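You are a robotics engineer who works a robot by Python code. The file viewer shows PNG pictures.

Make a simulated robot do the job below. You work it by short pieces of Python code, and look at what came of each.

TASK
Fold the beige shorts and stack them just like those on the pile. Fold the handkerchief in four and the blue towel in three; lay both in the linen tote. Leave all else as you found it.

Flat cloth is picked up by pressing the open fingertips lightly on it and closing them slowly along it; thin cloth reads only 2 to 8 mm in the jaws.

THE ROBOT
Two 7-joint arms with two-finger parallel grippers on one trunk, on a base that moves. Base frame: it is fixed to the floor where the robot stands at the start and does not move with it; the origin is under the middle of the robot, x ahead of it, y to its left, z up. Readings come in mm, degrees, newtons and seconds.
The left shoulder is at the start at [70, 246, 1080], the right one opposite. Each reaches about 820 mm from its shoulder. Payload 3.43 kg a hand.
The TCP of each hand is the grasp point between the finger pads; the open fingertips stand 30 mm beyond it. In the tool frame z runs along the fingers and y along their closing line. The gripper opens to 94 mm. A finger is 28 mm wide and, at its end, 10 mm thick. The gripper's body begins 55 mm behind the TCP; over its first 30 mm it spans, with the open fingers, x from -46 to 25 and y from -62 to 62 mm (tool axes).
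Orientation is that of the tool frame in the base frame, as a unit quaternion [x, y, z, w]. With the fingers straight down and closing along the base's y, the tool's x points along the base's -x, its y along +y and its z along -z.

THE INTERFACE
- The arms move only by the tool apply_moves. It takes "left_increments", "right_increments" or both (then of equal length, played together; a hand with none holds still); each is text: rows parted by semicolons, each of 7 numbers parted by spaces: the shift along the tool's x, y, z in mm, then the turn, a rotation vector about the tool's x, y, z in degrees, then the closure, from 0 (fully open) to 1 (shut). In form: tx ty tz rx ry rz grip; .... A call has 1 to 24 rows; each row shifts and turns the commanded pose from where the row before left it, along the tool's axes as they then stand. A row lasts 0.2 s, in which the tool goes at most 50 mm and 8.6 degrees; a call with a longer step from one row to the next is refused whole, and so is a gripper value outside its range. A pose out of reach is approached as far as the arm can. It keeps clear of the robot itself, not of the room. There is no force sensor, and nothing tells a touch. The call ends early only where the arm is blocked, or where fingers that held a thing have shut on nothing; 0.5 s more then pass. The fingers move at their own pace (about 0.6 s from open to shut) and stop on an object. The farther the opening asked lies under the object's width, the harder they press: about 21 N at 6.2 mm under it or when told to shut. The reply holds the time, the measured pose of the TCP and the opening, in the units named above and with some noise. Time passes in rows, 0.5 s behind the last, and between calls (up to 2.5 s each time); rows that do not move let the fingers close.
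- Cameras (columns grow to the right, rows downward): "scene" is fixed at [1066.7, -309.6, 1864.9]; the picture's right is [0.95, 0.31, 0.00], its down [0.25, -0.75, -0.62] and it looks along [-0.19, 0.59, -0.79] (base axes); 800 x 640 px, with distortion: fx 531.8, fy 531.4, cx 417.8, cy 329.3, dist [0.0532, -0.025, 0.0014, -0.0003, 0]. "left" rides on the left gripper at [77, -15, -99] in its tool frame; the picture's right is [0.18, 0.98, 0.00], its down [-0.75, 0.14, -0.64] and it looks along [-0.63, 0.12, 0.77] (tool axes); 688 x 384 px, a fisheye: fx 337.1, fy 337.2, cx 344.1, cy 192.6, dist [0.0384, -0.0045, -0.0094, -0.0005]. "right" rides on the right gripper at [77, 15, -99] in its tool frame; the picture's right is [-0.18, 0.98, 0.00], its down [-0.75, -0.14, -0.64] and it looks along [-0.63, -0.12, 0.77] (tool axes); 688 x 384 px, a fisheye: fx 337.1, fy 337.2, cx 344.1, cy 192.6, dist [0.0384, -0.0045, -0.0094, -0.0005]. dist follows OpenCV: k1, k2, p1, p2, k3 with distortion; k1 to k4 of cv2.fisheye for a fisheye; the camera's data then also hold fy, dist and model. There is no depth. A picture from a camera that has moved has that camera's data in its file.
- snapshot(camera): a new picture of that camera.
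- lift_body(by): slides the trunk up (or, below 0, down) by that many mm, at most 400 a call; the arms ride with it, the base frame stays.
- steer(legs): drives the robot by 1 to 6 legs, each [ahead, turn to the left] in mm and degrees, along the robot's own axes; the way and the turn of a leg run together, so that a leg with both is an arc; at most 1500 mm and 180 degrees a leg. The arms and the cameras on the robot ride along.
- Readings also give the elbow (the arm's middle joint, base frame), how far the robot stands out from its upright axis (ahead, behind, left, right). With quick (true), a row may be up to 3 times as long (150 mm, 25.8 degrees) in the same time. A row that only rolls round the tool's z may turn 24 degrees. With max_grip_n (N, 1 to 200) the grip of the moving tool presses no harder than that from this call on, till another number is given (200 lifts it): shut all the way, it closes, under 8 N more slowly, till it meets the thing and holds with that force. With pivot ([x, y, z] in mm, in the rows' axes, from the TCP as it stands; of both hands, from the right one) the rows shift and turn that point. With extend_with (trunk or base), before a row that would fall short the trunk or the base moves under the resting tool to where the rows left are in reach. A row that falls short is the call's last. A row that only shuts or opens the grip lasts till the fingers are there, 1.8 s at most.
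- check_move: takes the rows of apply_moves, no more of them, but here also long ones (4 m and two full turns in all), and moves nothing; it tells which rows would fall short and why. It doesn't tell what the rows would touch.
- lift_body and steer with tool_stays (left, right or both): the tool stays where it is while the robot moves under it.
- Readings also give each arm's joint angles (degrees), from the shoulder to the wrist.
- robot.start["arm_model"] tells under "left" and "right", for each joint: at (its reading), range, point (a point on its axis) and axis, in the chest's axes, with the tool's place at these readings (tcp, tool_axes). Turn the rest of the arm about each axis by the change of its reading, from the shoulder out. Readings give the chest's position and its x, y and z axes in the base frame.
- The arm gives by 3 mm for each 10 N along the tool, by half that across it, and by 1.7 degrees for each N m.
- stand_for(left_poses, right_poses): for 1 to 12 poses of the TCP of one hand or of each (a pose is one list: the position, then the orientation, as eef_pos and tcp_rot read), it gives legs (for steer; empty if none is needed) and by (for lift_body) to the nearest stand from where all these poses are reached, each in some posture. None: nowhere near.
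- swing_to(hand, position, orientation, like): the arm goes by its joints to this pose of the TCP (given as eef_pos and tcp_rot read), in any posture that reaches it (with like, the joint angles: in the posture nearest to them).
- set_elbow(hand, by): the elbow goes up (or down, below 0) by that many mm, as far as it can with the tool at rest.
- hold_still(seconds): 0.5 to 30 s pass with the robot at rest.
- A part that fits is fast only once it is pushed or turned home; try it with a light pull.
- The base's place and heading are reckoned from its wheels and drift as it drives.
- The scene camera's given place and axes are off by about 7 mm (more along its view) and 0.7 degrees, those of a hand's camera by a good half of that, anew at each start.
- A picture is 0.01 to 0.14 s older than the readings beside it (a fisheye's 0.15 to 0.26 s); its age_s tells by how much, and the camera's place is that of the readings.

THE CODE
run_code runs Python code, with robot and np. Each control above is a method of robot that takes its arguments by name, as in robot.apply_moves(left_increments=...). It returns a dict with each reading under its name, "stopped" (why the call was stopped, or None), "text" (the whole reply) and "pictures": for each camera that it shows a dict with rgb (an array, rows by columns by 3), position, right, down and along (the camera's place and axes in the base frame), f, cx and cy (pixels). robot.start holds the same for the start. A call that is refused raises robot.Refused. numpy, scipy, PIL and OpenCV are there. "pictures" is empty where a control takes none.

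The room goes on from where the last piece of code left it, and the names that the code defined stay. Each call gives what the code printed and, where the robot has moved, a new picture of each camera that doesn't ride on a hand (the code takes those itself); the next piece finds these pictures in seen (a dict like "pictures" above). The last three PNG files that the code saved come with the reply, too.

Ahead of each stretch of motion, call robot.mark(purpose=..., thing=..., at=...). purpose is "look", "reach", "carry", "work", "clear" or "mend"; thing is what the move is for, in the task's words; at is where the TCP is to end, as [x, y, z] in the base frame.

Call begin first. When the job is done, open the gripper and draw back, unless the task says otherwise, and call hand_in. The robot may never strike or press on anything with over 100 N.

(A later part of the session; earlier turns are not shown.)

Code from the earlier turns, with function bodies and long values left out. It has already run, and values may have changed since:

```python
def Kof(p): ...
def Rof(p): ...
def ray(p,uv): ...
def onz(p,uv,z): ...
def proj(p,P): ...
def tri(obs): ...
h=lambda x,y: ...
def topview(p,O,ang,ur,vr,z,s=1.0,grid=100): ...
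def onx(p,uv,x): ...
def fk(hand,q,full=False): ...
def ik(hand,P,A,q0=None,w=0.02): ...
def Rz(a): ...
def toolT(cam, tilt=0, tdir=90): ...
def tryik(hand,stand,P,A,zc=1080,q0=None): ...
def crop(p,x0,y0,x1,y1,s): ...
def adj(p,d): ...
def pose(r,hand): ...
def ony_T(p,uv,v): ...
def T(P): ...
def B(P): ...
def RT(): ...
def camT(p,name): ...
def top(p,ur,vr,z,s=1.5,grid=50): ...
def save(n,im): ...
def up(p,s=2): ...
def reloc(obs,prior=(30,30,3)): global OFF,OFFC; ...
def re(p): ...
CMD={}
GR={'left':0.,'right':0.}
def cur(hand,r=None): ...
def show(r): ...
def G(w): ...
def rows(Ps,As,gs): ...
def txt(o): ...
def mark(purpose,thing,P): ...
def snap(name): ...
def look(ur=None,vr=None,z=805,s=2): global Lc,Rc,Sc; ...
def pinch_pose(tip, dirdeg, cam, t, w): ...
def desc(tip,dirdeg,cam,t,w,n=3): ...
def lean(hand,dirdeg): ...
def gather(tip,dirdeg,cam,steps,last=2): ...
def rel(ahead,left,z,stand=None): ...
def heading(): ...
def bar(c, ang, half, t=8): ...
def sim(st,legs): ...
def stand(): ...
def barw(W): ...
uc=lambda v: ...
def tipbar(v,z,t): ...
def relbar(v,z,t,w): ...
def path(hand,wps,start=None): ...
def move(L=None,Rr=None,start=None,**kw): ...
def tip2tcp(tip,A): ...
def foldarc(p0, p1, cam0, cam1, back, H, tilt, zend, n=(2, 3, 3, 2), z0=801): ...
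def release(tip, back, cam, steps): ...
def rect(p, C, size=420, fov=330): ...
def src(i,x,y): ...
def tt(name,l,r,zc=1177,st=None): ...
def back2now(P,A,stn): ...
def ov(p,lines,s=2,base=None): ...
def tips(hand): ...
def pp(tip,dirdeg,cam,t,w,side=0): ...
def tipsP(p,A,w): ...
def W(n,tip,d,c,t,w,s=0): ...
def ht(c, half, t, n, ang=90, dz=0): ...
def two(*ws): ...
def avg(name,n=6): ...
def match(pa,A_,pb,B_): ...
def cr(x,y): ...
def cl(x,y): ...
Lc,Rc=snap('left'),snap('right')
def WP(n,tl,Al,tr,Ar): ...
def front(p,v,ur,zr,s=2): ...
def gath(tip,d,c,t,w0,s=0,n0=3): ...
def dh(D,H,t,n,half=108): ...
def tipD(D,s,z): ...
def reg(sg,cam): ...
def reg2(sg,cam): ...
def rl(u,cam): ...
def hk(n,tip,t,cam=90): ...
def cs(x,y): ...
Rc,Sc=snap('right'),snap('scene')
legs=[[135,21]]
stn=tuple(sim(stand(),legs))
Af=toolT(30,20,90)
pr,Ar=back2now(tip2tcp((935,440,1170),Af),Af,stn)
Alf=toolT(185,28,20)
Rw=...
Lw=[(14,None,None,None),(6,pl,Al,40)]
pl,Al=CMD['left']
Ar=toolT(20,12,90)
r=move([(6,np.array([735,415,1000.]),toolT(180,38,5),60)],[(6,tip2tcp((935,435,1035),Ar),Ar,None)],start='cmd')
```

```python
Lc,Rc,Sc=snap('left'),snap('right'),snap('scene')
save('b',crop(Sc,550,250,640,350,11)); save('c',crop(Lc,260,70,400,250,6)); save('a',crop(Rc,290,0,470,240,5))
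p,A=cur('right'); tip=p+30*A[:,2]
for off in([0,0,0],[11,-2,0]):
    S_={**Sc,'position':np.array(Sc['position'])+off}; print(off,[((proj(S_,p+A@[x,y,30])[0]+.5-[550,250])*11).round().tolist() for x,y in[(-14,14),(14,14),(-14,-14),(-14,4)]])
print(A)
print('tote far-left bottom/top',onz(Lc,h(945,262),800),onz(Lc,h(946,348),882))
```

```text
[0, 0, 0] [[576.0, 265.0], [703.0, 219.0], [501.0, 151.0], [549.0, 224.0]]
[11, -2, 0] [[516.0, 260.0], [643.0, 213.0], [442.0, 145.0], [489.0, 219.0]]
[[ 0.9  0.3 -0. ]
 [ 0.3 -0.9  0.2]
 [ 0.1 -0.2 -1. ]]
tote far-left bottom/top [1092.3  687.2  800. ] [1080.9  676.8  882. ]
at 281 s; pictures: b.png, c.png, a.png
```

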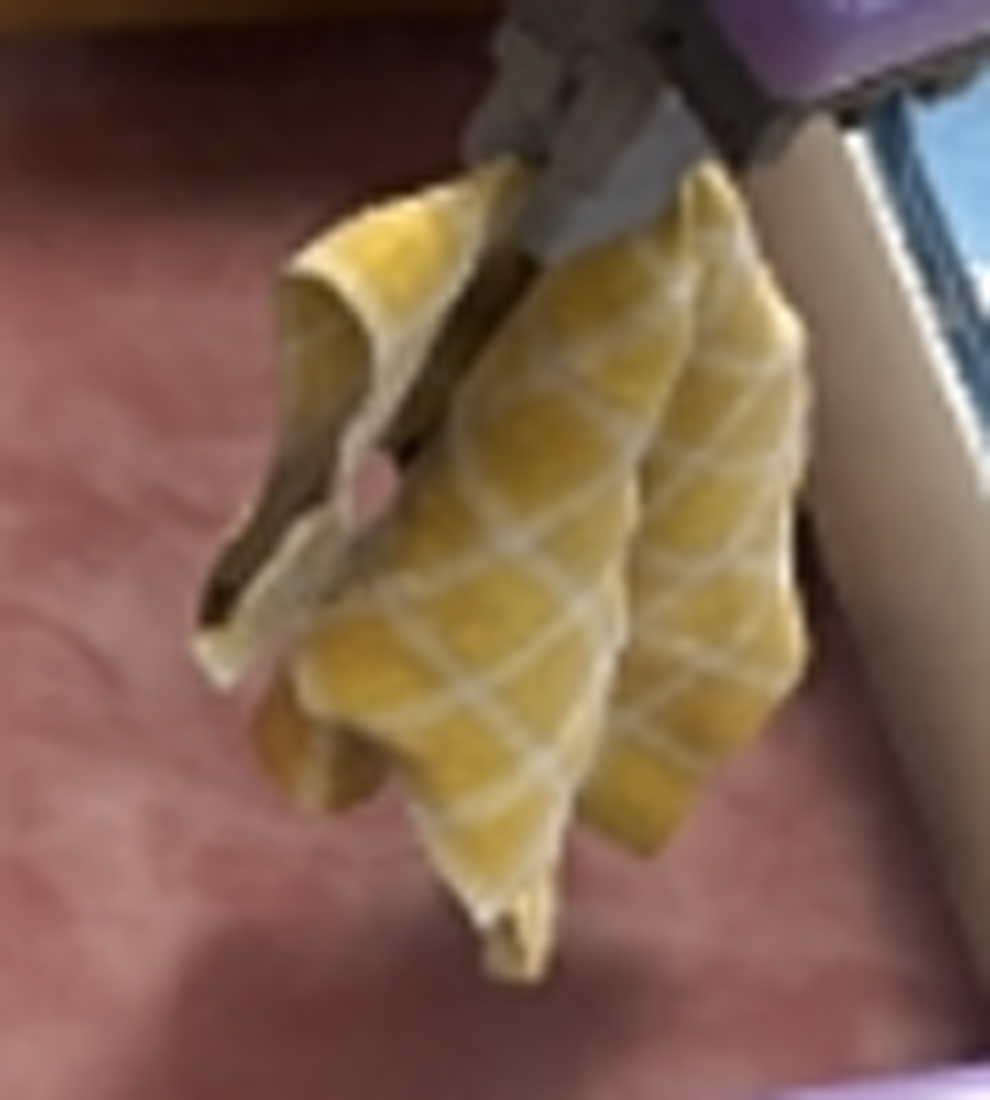

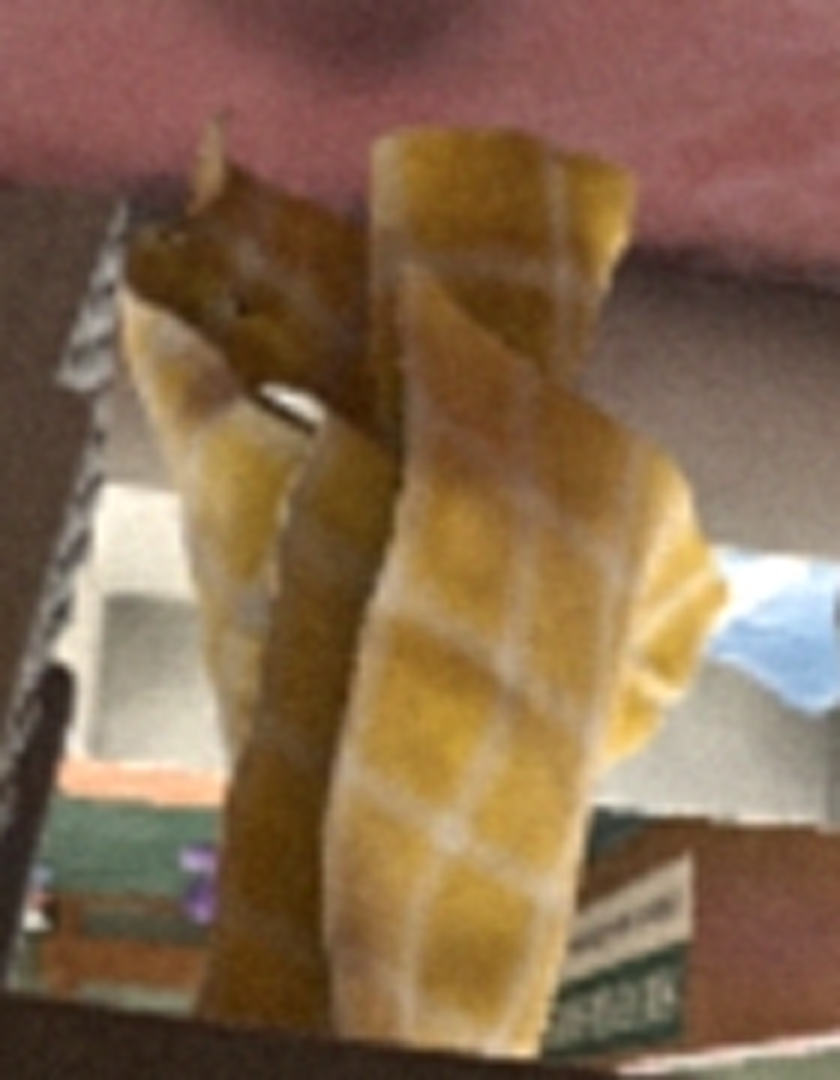

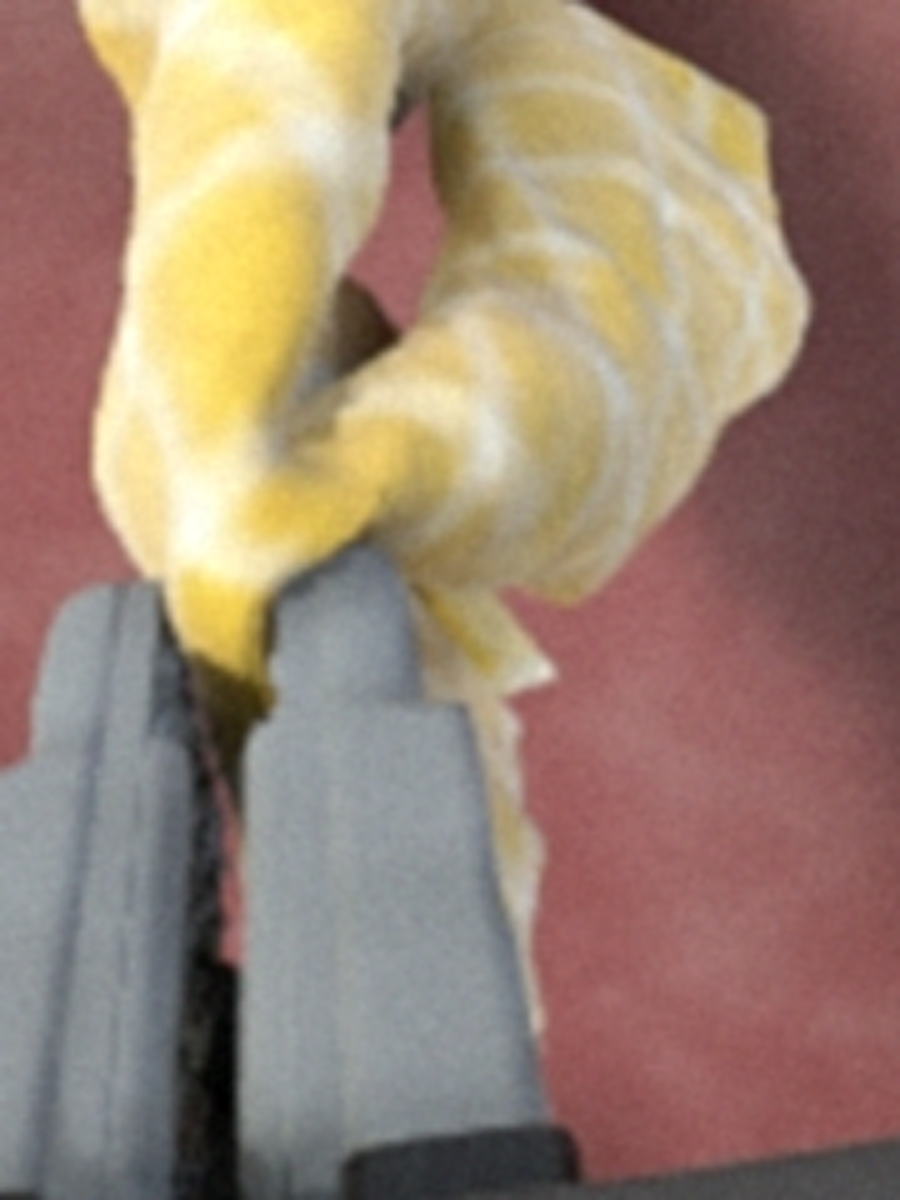

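```python
Sc2={**Sc,'position':np.array(Sc['position'])+[7,-2,0]}
def cs(x,y): return np.array([550+(x+.5)/11-.5,250+(y+.5)/11-.5])
def cl(x,y): return np.array([260+(x+.5)/6-.5,70+(y+.5)/6-.5])
def cr(x,y): return np.array([290+(x+.5)/5-.5,(y+.5)/5-.5])
S_={'s1':(222,692),'s2':(195,635),'s3':(345,520),'s4':(330,505),'low':(530,982),'low2':(487,925),'lobe':(320,812),'fold':(300,690),'top':(283,272),'s5':(245,515)}
L_={'D':(408,262),'tipE':(325,420),'low':(220,115),'l2':(125,285),'lobe':(375,140),'l3':(395,540),'l4':(330,800),'l5':(282,520),'l6':(255,400),'l7':(650,445)}
for k,a in S_.items():
    res=[(tri([(Sc2,cs(*a)),(Lc,cl(*b))]),kk) for kk,b in L_.items()]; res.sort(key=lambda x:x[0][1][0])
    print(k,[(b,X.round().tolist(),e[0],round(np.linalg.norm(X-tip))) for (X,e),b in res[:3]])
for kk,b in L_.items(): print(kk,tri([(Rc,cr(555,678)),(Lc,cl(*b))]))
```

```text
s1 [('D', [898.0, 419.0, 898.0], 0.3, 144), ('l6', [887.0, 397.0, 927.0], 0.6, 125), ('tipE', [890.0, 404.0, 924.0], 5.0, 124)]
s2 [('tipE', [882.0, 408.0, 931.0], 0.2, 120), ('l5', [878.0, 400.0, 945.0], 3.2, 112), ('l6', [879.0, 400.0, 934.0], 4.5, 121)]
s3 [('l3', [914.0, 424.0, 941.0], 3.9, 98), ('l7', [932.0, 463.0, 907.0], 4.1, 131), ('l4', [903.0, 408.0, 977.0], 7.4, 72)]
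s4 [('l7', [928.0, 463.0, 910.0], 2.6, 129), ('l3', [911.0, 425.0, 943.0], 5.3, 96), ('l4', [899.0, 409.0, 979.0], 6.0, 72)]
low [('low', [971.0, 385.0, 835.0], 0.6, 209), ('l2', [959.0, 367.0, 874.0], 7.1, 177), ('lobe', [985.0, 410.0, 820.0], 10.9, 222)]
low2 [('l2', [947.0, 370.0, 882.0], 2.8, 166), ('low', [958.0, 389.0, 846.0], 4.7, 196), ('lobe', [972.0, 412.0, 831.0], 6.3, 209)]
lobe [('lobe', [926.0, 414.0, 861.0], 0.4, 175), ('l2', [906.0, 377.0, 905.0], 3.1, 145), ('D', [925.0, 414.0, 877.0], 9.8, 160)]
fold [('l6', [904.0, 398.0, 922.0], 1.3, 123), ('D', [916.0, 422.0, 891.0], 2.4, 147), ('tipE', [907.0, 406.0, 919.0], 3.3, 123)]
top [('l4', [888.0, 425.0, 997.0], 16.9, 63), ('l7', [913.0, 476.0, 934.0], 21.7, 112), ('l3', [895.0, 439.0, 965.0], 28.2, 82)]
s5 [('l3', [892.0, 422.0, 947.0], 3.3, 99), ('l7', [907.0, 457.0, 917.0], 4.2, 124), ('l4', [881.0, 407.0, 981.0], 7.2, 82)]
D (array([880.6, 407.9, 906.3]), [9.5, 9.5])
tipE (array([892.2, 404. , 927.5]), [4.0, 4.0])
low (array([872.2, 392.5, 888.9]), [4.6, 4.6])
l2 (array([883.4, 387.8, 911.8]), [11.0, 11.0])
lobe (array([872.9, 404. , 890.7]), [6.7, 6.7])
l3 (array([899.6, 410.7, 942.9]), [9.6, 9.6])
l4 (array([919.1, 409.3, 979.4]), [5.5, 5.5])
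l5 (array([899.4, 402.1, 941.1]), [1.1, 1.1])
l6 (array([891.3, 398.6, 925.4]), [1.2, 1.2])
l7 (array([887. , 427.4, 928.9]), [28.0, 28.0])
at 281 s; pictures: none, as the robot has not moved
```

```python
Al=toolT(180,62,0)
mark('mend','handkerchief',(880,402,950))
r=move([(6,tip2tcp((845,401,955),Al),Al,32)],start='cmd')
L3,R3=Lc,Rc
Lc,Rc,Sc=snap('left'),snap('right'),snap('scene')
save('b',crop(Sc,530,250,640,350,10)); save('c',crop(Lc,230,0,450,250,5))
```

```text
t 283.1 stopped None base [936.9 -26.9] 98.7 chest z 1159.9
  left [819.6 400.1 969.5] z-axis [0.88, 0.0, -0.47] cam 180 w 31.9 q [93, 54, 70, 110, -15, -48, -72] elb [ 440.  159. 1161.]
  right [ 935.8  427.8 1064.9] z-axis [-0.0, 0.21, -0.98] cam 19 w 8.6 q [118, 32, 76, 112, -49, -99, 6] elb [1265.  326. 1278.]
  err left [ 1.1 -0.9  0.4] 0.2
at 283 s; pictures: scene, b.png, c.png
```

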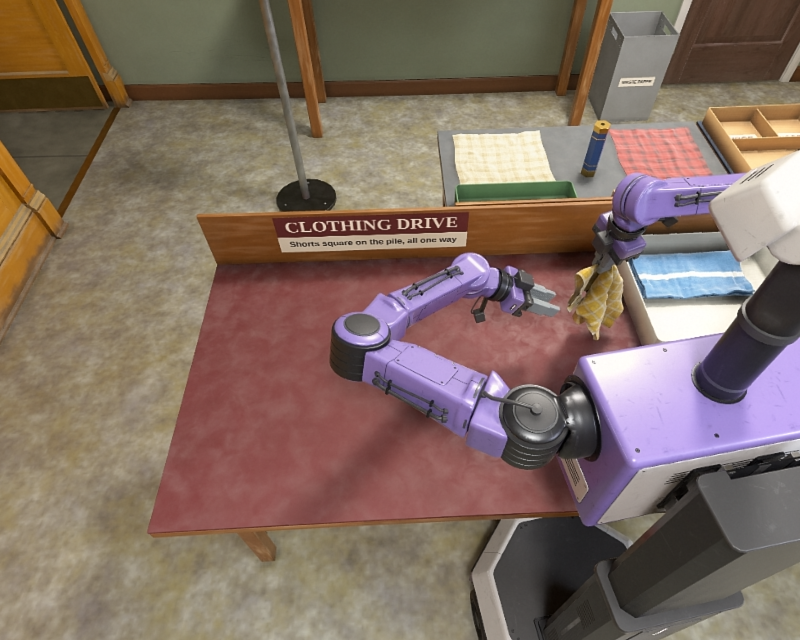

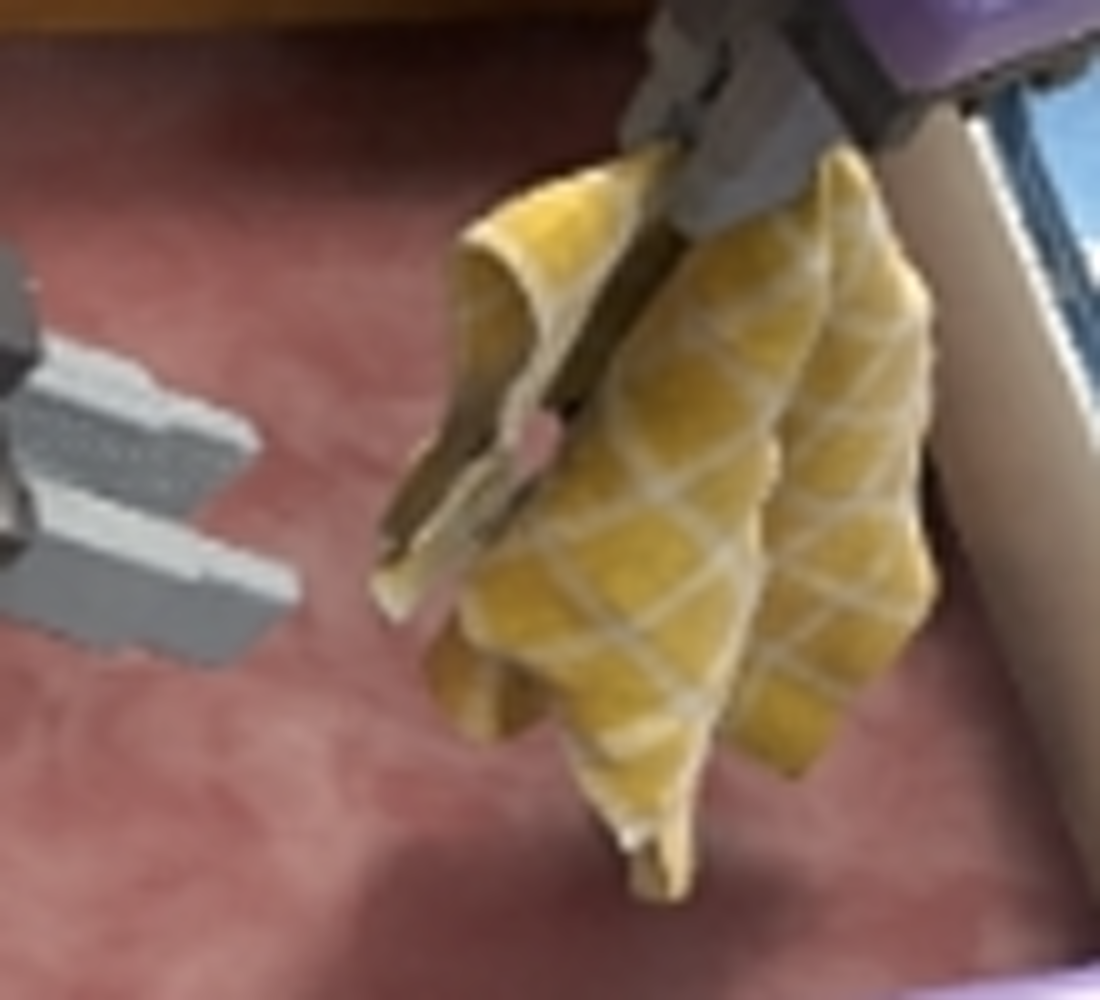

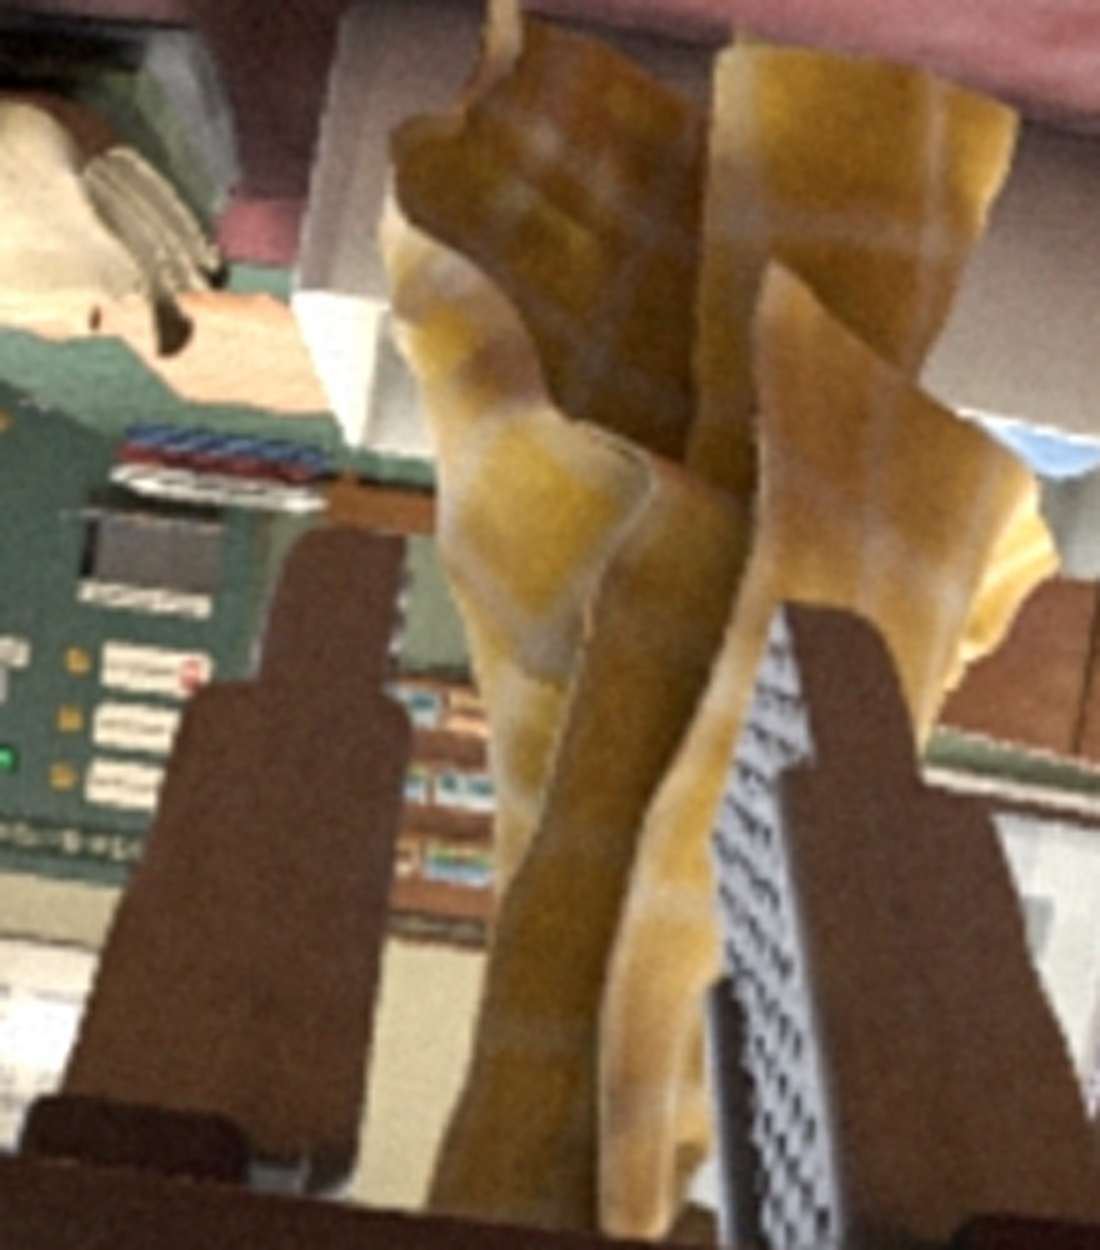

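```python
def c3(x,y): return np.array([260+(x+.5)/6-.5,70+(y+.5)/6-.5])
def cl(x,y): return np.array([230+(x+.5)/5-.5,(y+.5)/5-.5])
def cs(x,y): return np.array([530+(x+.5)/10-.5,250+(y+.5)/10-.5])
p,A=cur('left')
S0={**Sc}; 
from scipy.optimize import least_squares
obsP=[(p+A@[-14,-16,30],cs(300,600)),(p+A@[14,-26,30],cs(215,668)),(p+A@[-14,16,30],cs(255,452))]
for off in([0,0,0],[7,-2,0]):
    S_={**Sc,'position':np.array(Sc['position'])+off}; print(off,[((proj(S_,P)[0]+.5-[530,250])*10).round().tolist() for P,_ in obsP],A[:,1].round(2))
Sc2={**Sc,'position':np.array(Sc['position'])+[5,-2,0]}
print('D',tri([(L3,c3(408,262)),(Lc,cl(775,262)),(Sc2,cs(398,625))]),tri([(L3,c3(408,262)),(Lc,cl(775,262))]))
print('Ebend',tri([(L3,c3(325,420)),(Lc,cl(650,470)),(Sc2,cs(372,580))]),tri([(L3,c3(325,420)),(Lc,cl(650,470))]))
print('Ecorner',tri([(L3,c3(262,385)),(Lc,cl(575,422)),(R3,cr(555,678))]))
print('E edge'); match(Lc,[cl(*a) for a in[(615,550),(585,620),(555,770),(515,880),(480,1050)]],Sc2,np.array([cs(*a) for a in[(372,580),(410,535),(450,490),(495,450),(510,400),(540,340),(525,290),(470,240)]]))
print('D edge'); match(Lc,[cl(*a) for a in[(755,400),(755,540),(710,680),(650,810),(610,950),(600,1150)]],Sc2,np.array([cs(*a) for a in[(398,625),(380,540),(400,490),(440,430),(455,380),(455,260)]]))
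```

```text
[0, 0, 0] [[337.0, 565.0], [262.0, 674.0], [306.0, 454.0]] [-0.  1.  0.]
[7, -2, 0] [[302.0, 559.0], [228.0, 668.0], [272.0, 448.0]] [-0.  1.  0.]
D (array([894.4, 419.5, 900. ]), [1.2, 1.6, 0.5]) (array([884. , 418.3, 903.7]), [0.6, 0.6])
Ebend (array([879.4, 407.6, 931.1]), [0.9, 0.7, 0.3]) (array([884.2, 408.1, 930.1]), [0.4, 0.4])
Ecorner (array([890.4, 399.2, 924.3]), [1.3, 1.0, 0.6])
E edge
[353. 110.] [568. 306.] (array([880.4, 405.5, 939.9]), [0.0, 0.0])
[347. 124.] [570. 304.] (array([881.2, 403.4, 948.1]), [0.1, 0.1])
[341. 154.] [574. 299.] (array([887.2, 403.2, 965.8]), [0.1, 0.1])
[333. 176.] [578. 295.] (array([892. , 400.9, 980.1]), [0.0, 0.0])
[326. 210.] [581. 289.] (array([ 892. ,  399.8, 1001.7]), [0.0, 0.0])
D edge
[381.  80.] [568. 307.] (array([887.8, 419.6, 919.2]), [0.2, 0.2])
[381. 108.] [568. 301.] (array([885.2, 421.9, 935.8]), [0.0, 0.0])
[372. 136.] [570. 297.] (array([885. , 419.2, 952.6]), [0.1, 0.1])
[360. 162.] [573. 294.] (array([885.6, 414.9, 968.8]), [0.1, 0.1])
[352. 190.] [574. 290.] (array([884.8, 412.6, 985.6]), [0.1, 0.1])
[350. 230.] [575. 282.] (array([ 881.1,  414.6, 1008.9]), [0.3, 0.3])
at 283 s; pictures: none, as the robot has not moved
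```

```python
Al=toolT(200,80,20); yv=Al[:,1]; zv=Al[:,2]; w=26
pad=np.array([888.,417.5,918]); tipc=pad+w/2*yv
r=move([(6,tip2tcp(tipc-14*zv,Al),Al,w)],start='cmd')
L4=Lc
Lc,Rc,Sc=snap('left'),snap('right'),snap('scene')
save('b',crop(Sc,530,250,640,350,10)); save('c',crop(Lc,230,0,450,250,5))
```

```text
t 285.0 stopped None base [936.9 -26.9] 98.7 chest z 1159.9
  left [843.1 414.  926.2] z-axis [0.93, 0.34, -0.17] cam -160 w 25.9 q [60, 56, 90, 112, -2, -23, -106] elb [ 440.  128. 1067.]
  right [ 935.8  427.8 1064.9] z-axis [-0.0, 0.21, -0.98] cam 19 w 8.6 q [118, 32, 76, 112, -49, -99, 6] elb [1265.  326. 1278.]
  err left [ 0.3 -0.9  0.6] 0.2
at 285 s; pictures: scene, b.png, c.png
```

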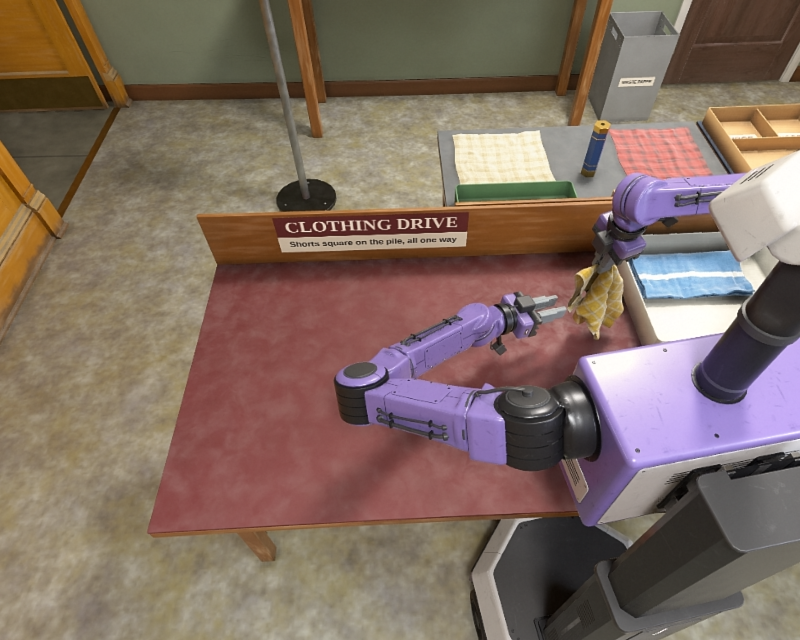

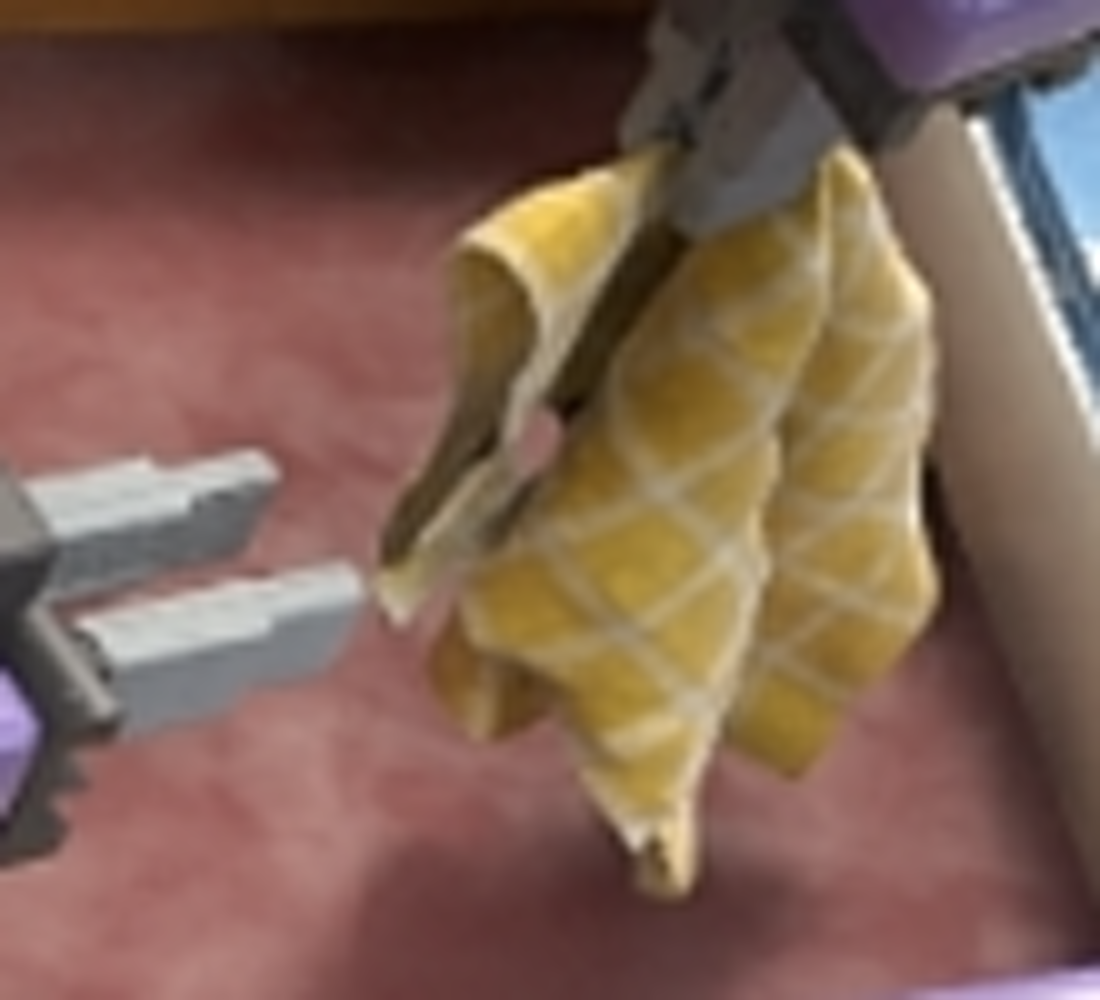

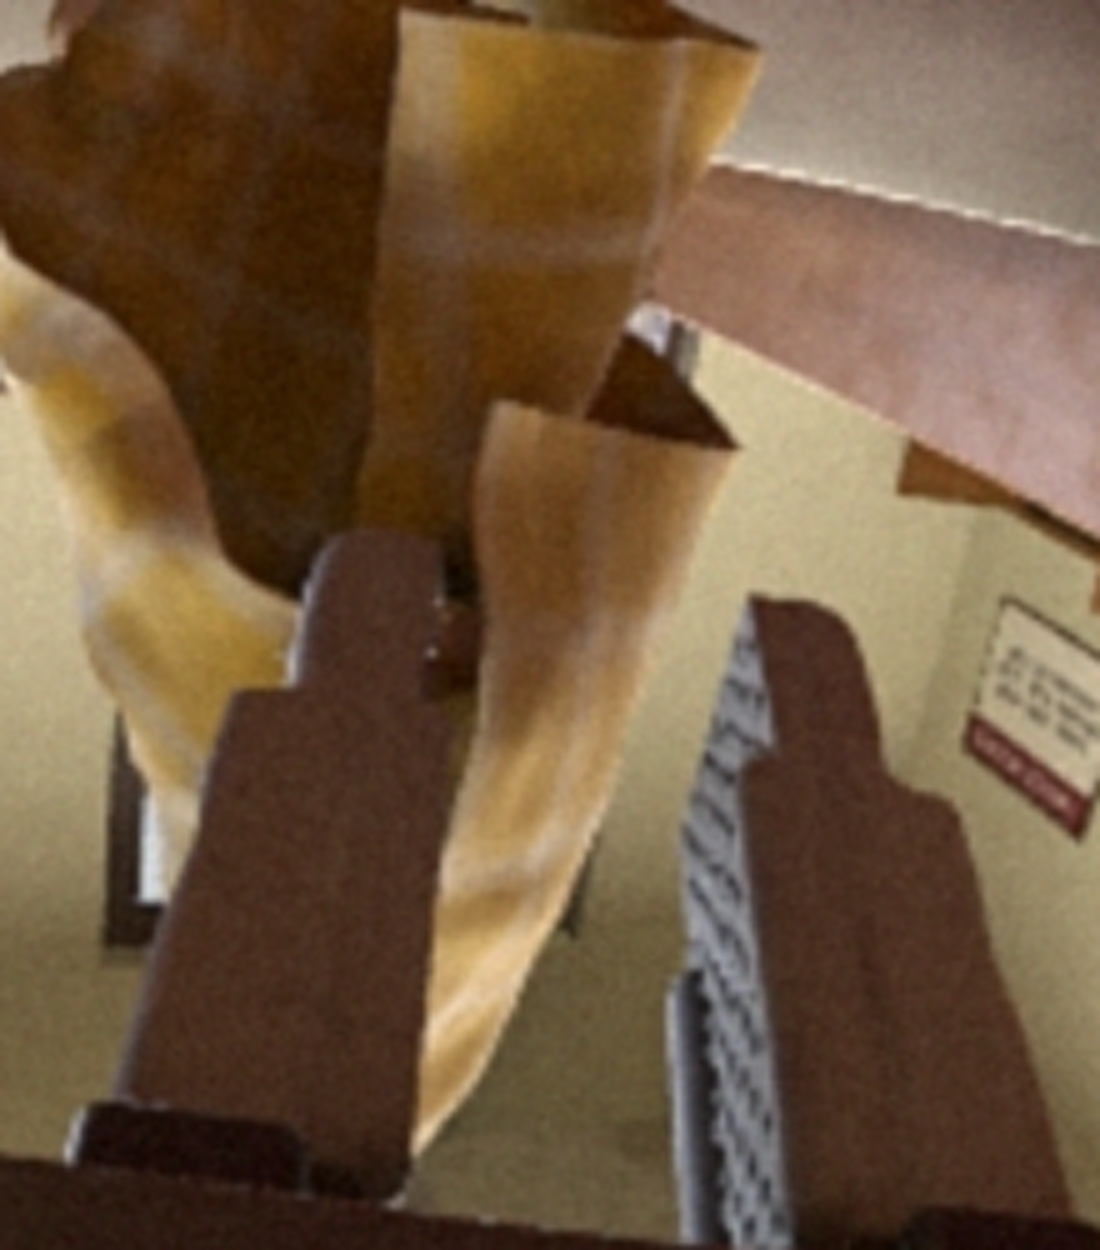

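```python
import inspect
print(cur('left'),cur('right'),GR)
look((700,1100),(250,600),900,2)
```

```text
(array([843.1, 414. , 926.2]), array([[-0.2, -0.3,  0.9],
       [-0.1,  0.9,  0.3],
       [-1. , -0. , -0.2]])) (array([ 935.8,  427.8, 1064.9]), array([[ 0.9,  0.3, -0. ],
       [ 0.3, -0.9,  0.2],
       [ 0.1, -0.2, -1. ]])) {'left': np.float64(0.7234042553191489), 'right': np.float64(1.0)}
at 285 s; pictures: a.png, b.png
```

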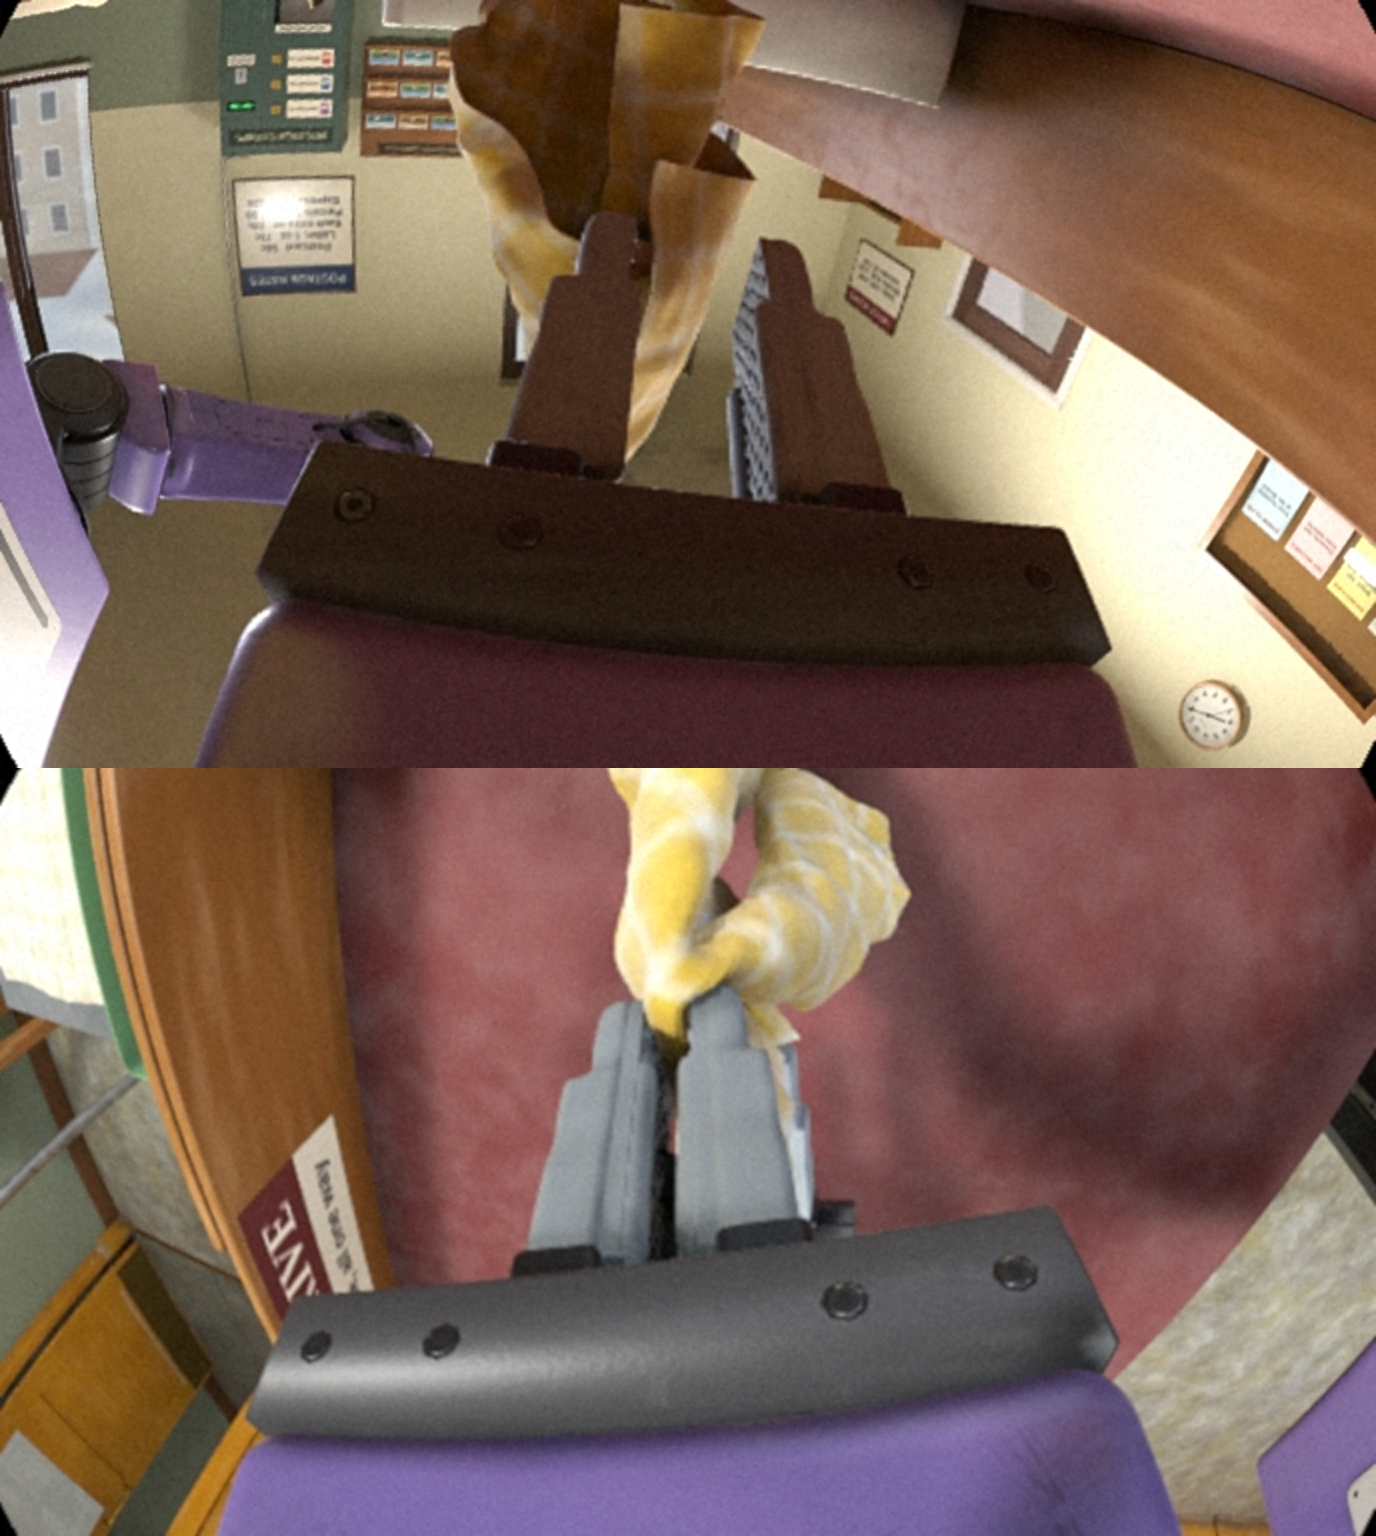

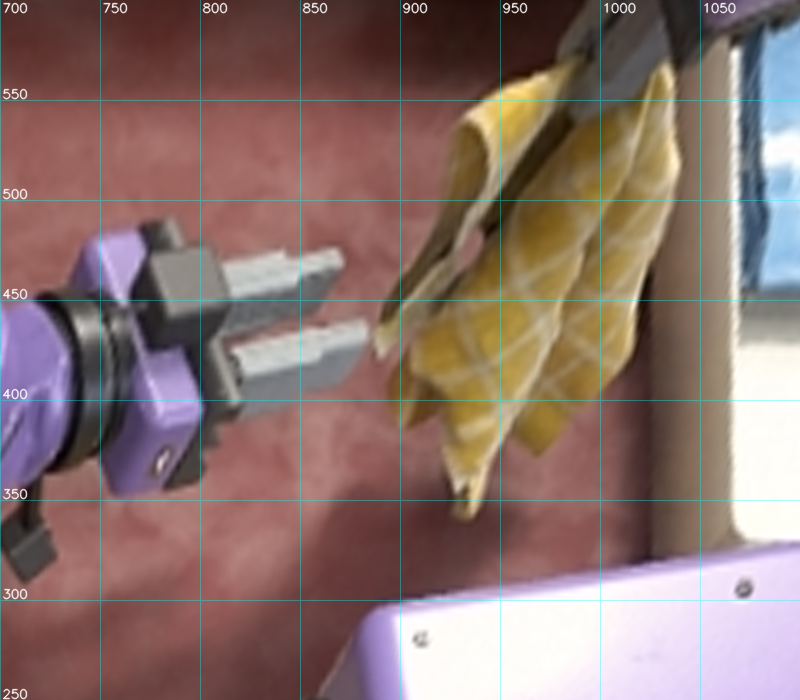

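```python
P0,A0=cur('left'); tip0=P0+30*A0[:,2]
print(tip0, tipc, yv, zv)
lines=[]
for sh in (0,-2.5):
  for y in (-13,13):
    for s in (14,36):
        c=tip0+s*A0[:,2]+(y+sh)*A0[:,1]
        lines.append([c-14*A0[:,0],c+14*A0[:,0]])
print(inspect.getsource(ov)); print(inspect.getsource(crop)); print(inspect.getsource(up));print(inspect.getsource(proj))
im=crop(Lc,220,0,440,240,5)
from PIL import Image, ImageDraw
I=Image.fromarray(np.asarray(im)); d=ImageDraw.Draw(I)
for k,l in enumerate(lines):
    q=proj(Lc,np.array(l)); q=(np.array(q)-[220,0])*5
    d.line([tuple(x) for x in q],fill=(255,0,0) if k<4 else (0,255,0),width=1)
save('a',np.asarray(I))
```

```text
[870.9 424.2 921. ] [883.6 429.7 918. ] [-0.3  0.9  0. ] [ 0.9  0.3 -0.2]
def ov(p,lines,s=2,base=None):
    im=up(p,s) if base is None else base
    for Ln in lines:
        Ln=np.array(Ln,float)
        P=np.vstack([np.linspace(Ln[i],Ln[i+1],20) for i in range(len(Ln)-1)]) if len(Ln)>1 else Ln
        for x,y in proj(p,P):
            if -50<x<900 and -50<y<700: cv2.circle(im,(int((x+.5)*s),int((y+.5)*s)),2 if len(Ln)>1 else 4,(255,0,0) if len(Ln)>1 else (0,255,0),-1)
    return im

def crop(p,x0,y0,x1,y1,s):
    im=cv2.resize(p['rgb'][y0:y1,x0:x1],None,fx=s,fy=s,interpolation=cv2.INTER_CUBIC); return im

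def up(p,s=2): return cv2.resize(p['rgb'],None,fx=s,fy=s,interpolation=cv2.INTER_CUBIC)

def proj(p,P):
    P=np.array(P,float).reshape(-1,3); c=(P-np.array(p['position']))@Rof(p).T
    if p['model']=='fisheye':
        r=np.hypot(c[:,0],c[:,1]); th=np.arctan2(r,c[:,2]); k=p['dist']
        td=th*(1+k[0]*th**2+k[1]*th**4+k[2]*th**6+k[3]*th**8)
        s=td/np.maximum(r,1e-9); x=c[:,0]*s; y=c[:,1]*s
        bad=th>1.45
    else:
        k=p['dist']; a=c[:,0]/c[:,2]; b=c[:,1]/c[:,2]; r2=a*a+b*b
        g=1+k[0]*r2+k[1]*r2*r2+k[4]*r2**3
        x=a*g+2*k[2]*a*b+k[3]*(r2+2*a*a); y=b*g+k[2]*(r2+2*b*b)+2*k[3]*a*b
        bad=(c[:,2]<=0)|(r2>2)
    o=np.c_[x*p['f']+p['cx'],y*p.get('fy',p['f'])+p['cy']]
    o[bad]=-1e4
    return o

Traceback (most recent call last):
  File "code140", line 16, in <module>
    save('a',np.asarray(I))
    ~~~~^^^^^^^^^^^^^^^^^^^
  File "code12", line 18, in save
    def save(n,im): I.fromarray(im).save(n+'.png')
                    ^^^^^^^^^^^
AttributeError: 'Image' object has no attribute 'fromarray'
at 285 s; pictures: none, as the robot has not moved
```

```python
im2=np.asarray(I); I=Image; save('a',im2)
```

```text
at 285 s; pictures: a.png
```

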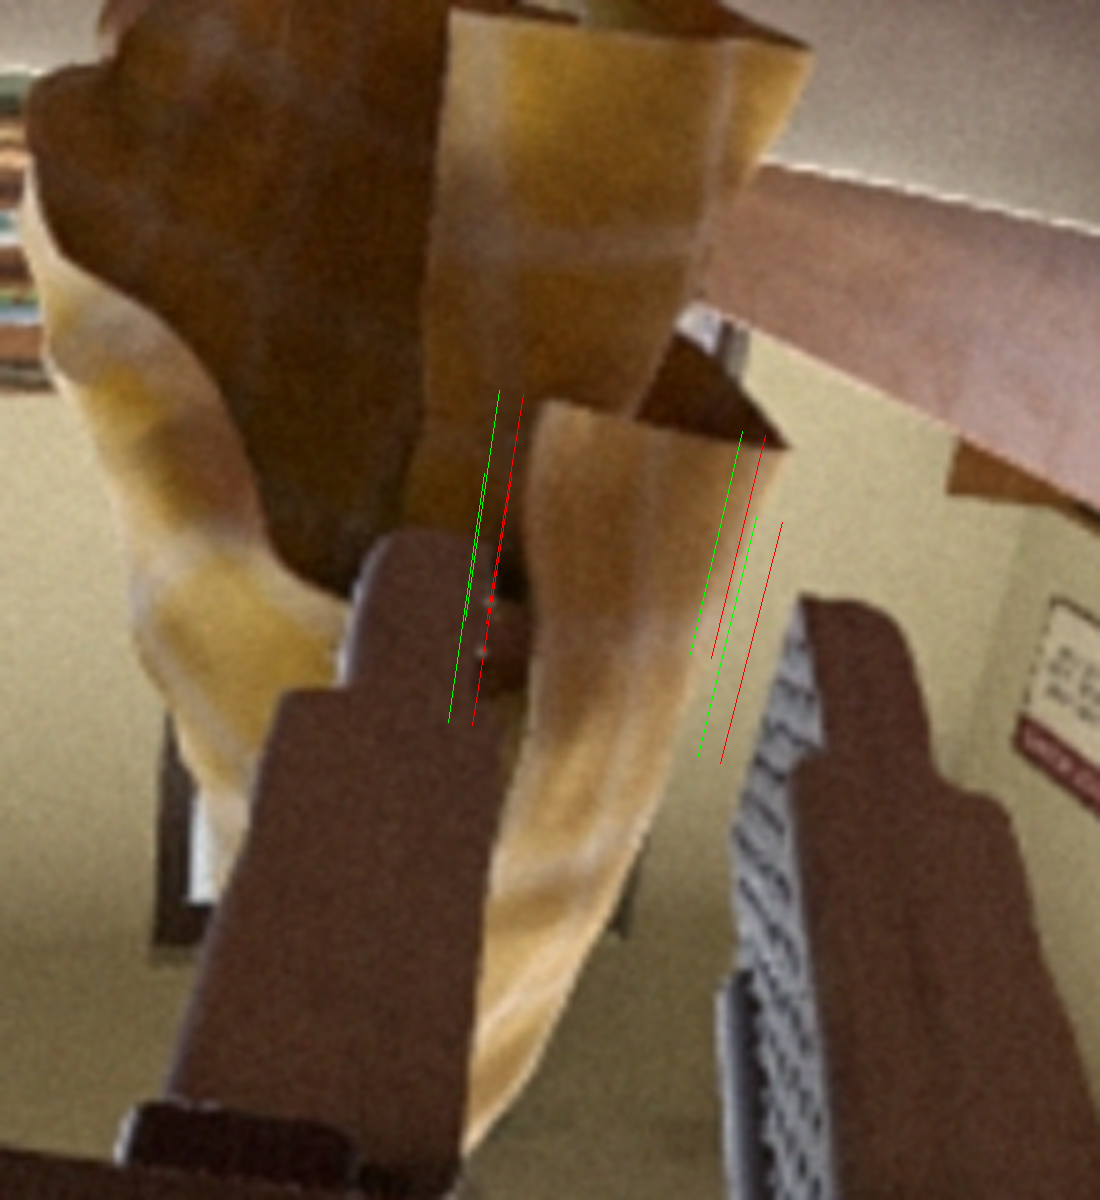

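```python
tg=tipc+22*zv-1.0*yv
mark('reach','handkerchief corner',tip2tcp(tg,Al))
r=move([(5,tip2tcp(tg,Al),Al,26)],None,start='cmd'); show(r)
look((800,1100),(300,600),915,3)
```

```text
t 286.6 stopped None base [936.9 -26.9] 98.7 chest z 1159.9
  left [877.4 425.7 920.1] z-axis [0.93, 0.34, -0.17] cam -160 w 25.9 q [60, 50, 89, 109, -3, -19, -107] elb [ 459.  153. 1055.]
  right [ 935.8  427.8 1064.9] z-axis [-0.0, 0.21, -0.98] cam 19 w 8.6 q [118, 32, 76, 112, -49, -99, 6] elb [1265.  326. 1278.]
  err left [ 1.  -0.4  0.7] 0.2
t 286.6 stopped None base [936.9 -26.9] 98.7 chest z 1159.9
  left [877.4 425.7 920.1] z-axis [0.93, 0.34, -0.17] cam -160 w 25.9 q [60, 50, 89, 109, -3, -19, -107] elb [ 459.  153. 1055.]
  right [ 935.8  427.8 1064.9] z-axis [-0.0, 0.21, -0.98] cam 19 w 8.6 q [118, 32, 76, 112, -49, -99, 6] elb [1265.  326. 1278.]
at 287 s; pictures: scene, a.png, b.png
```

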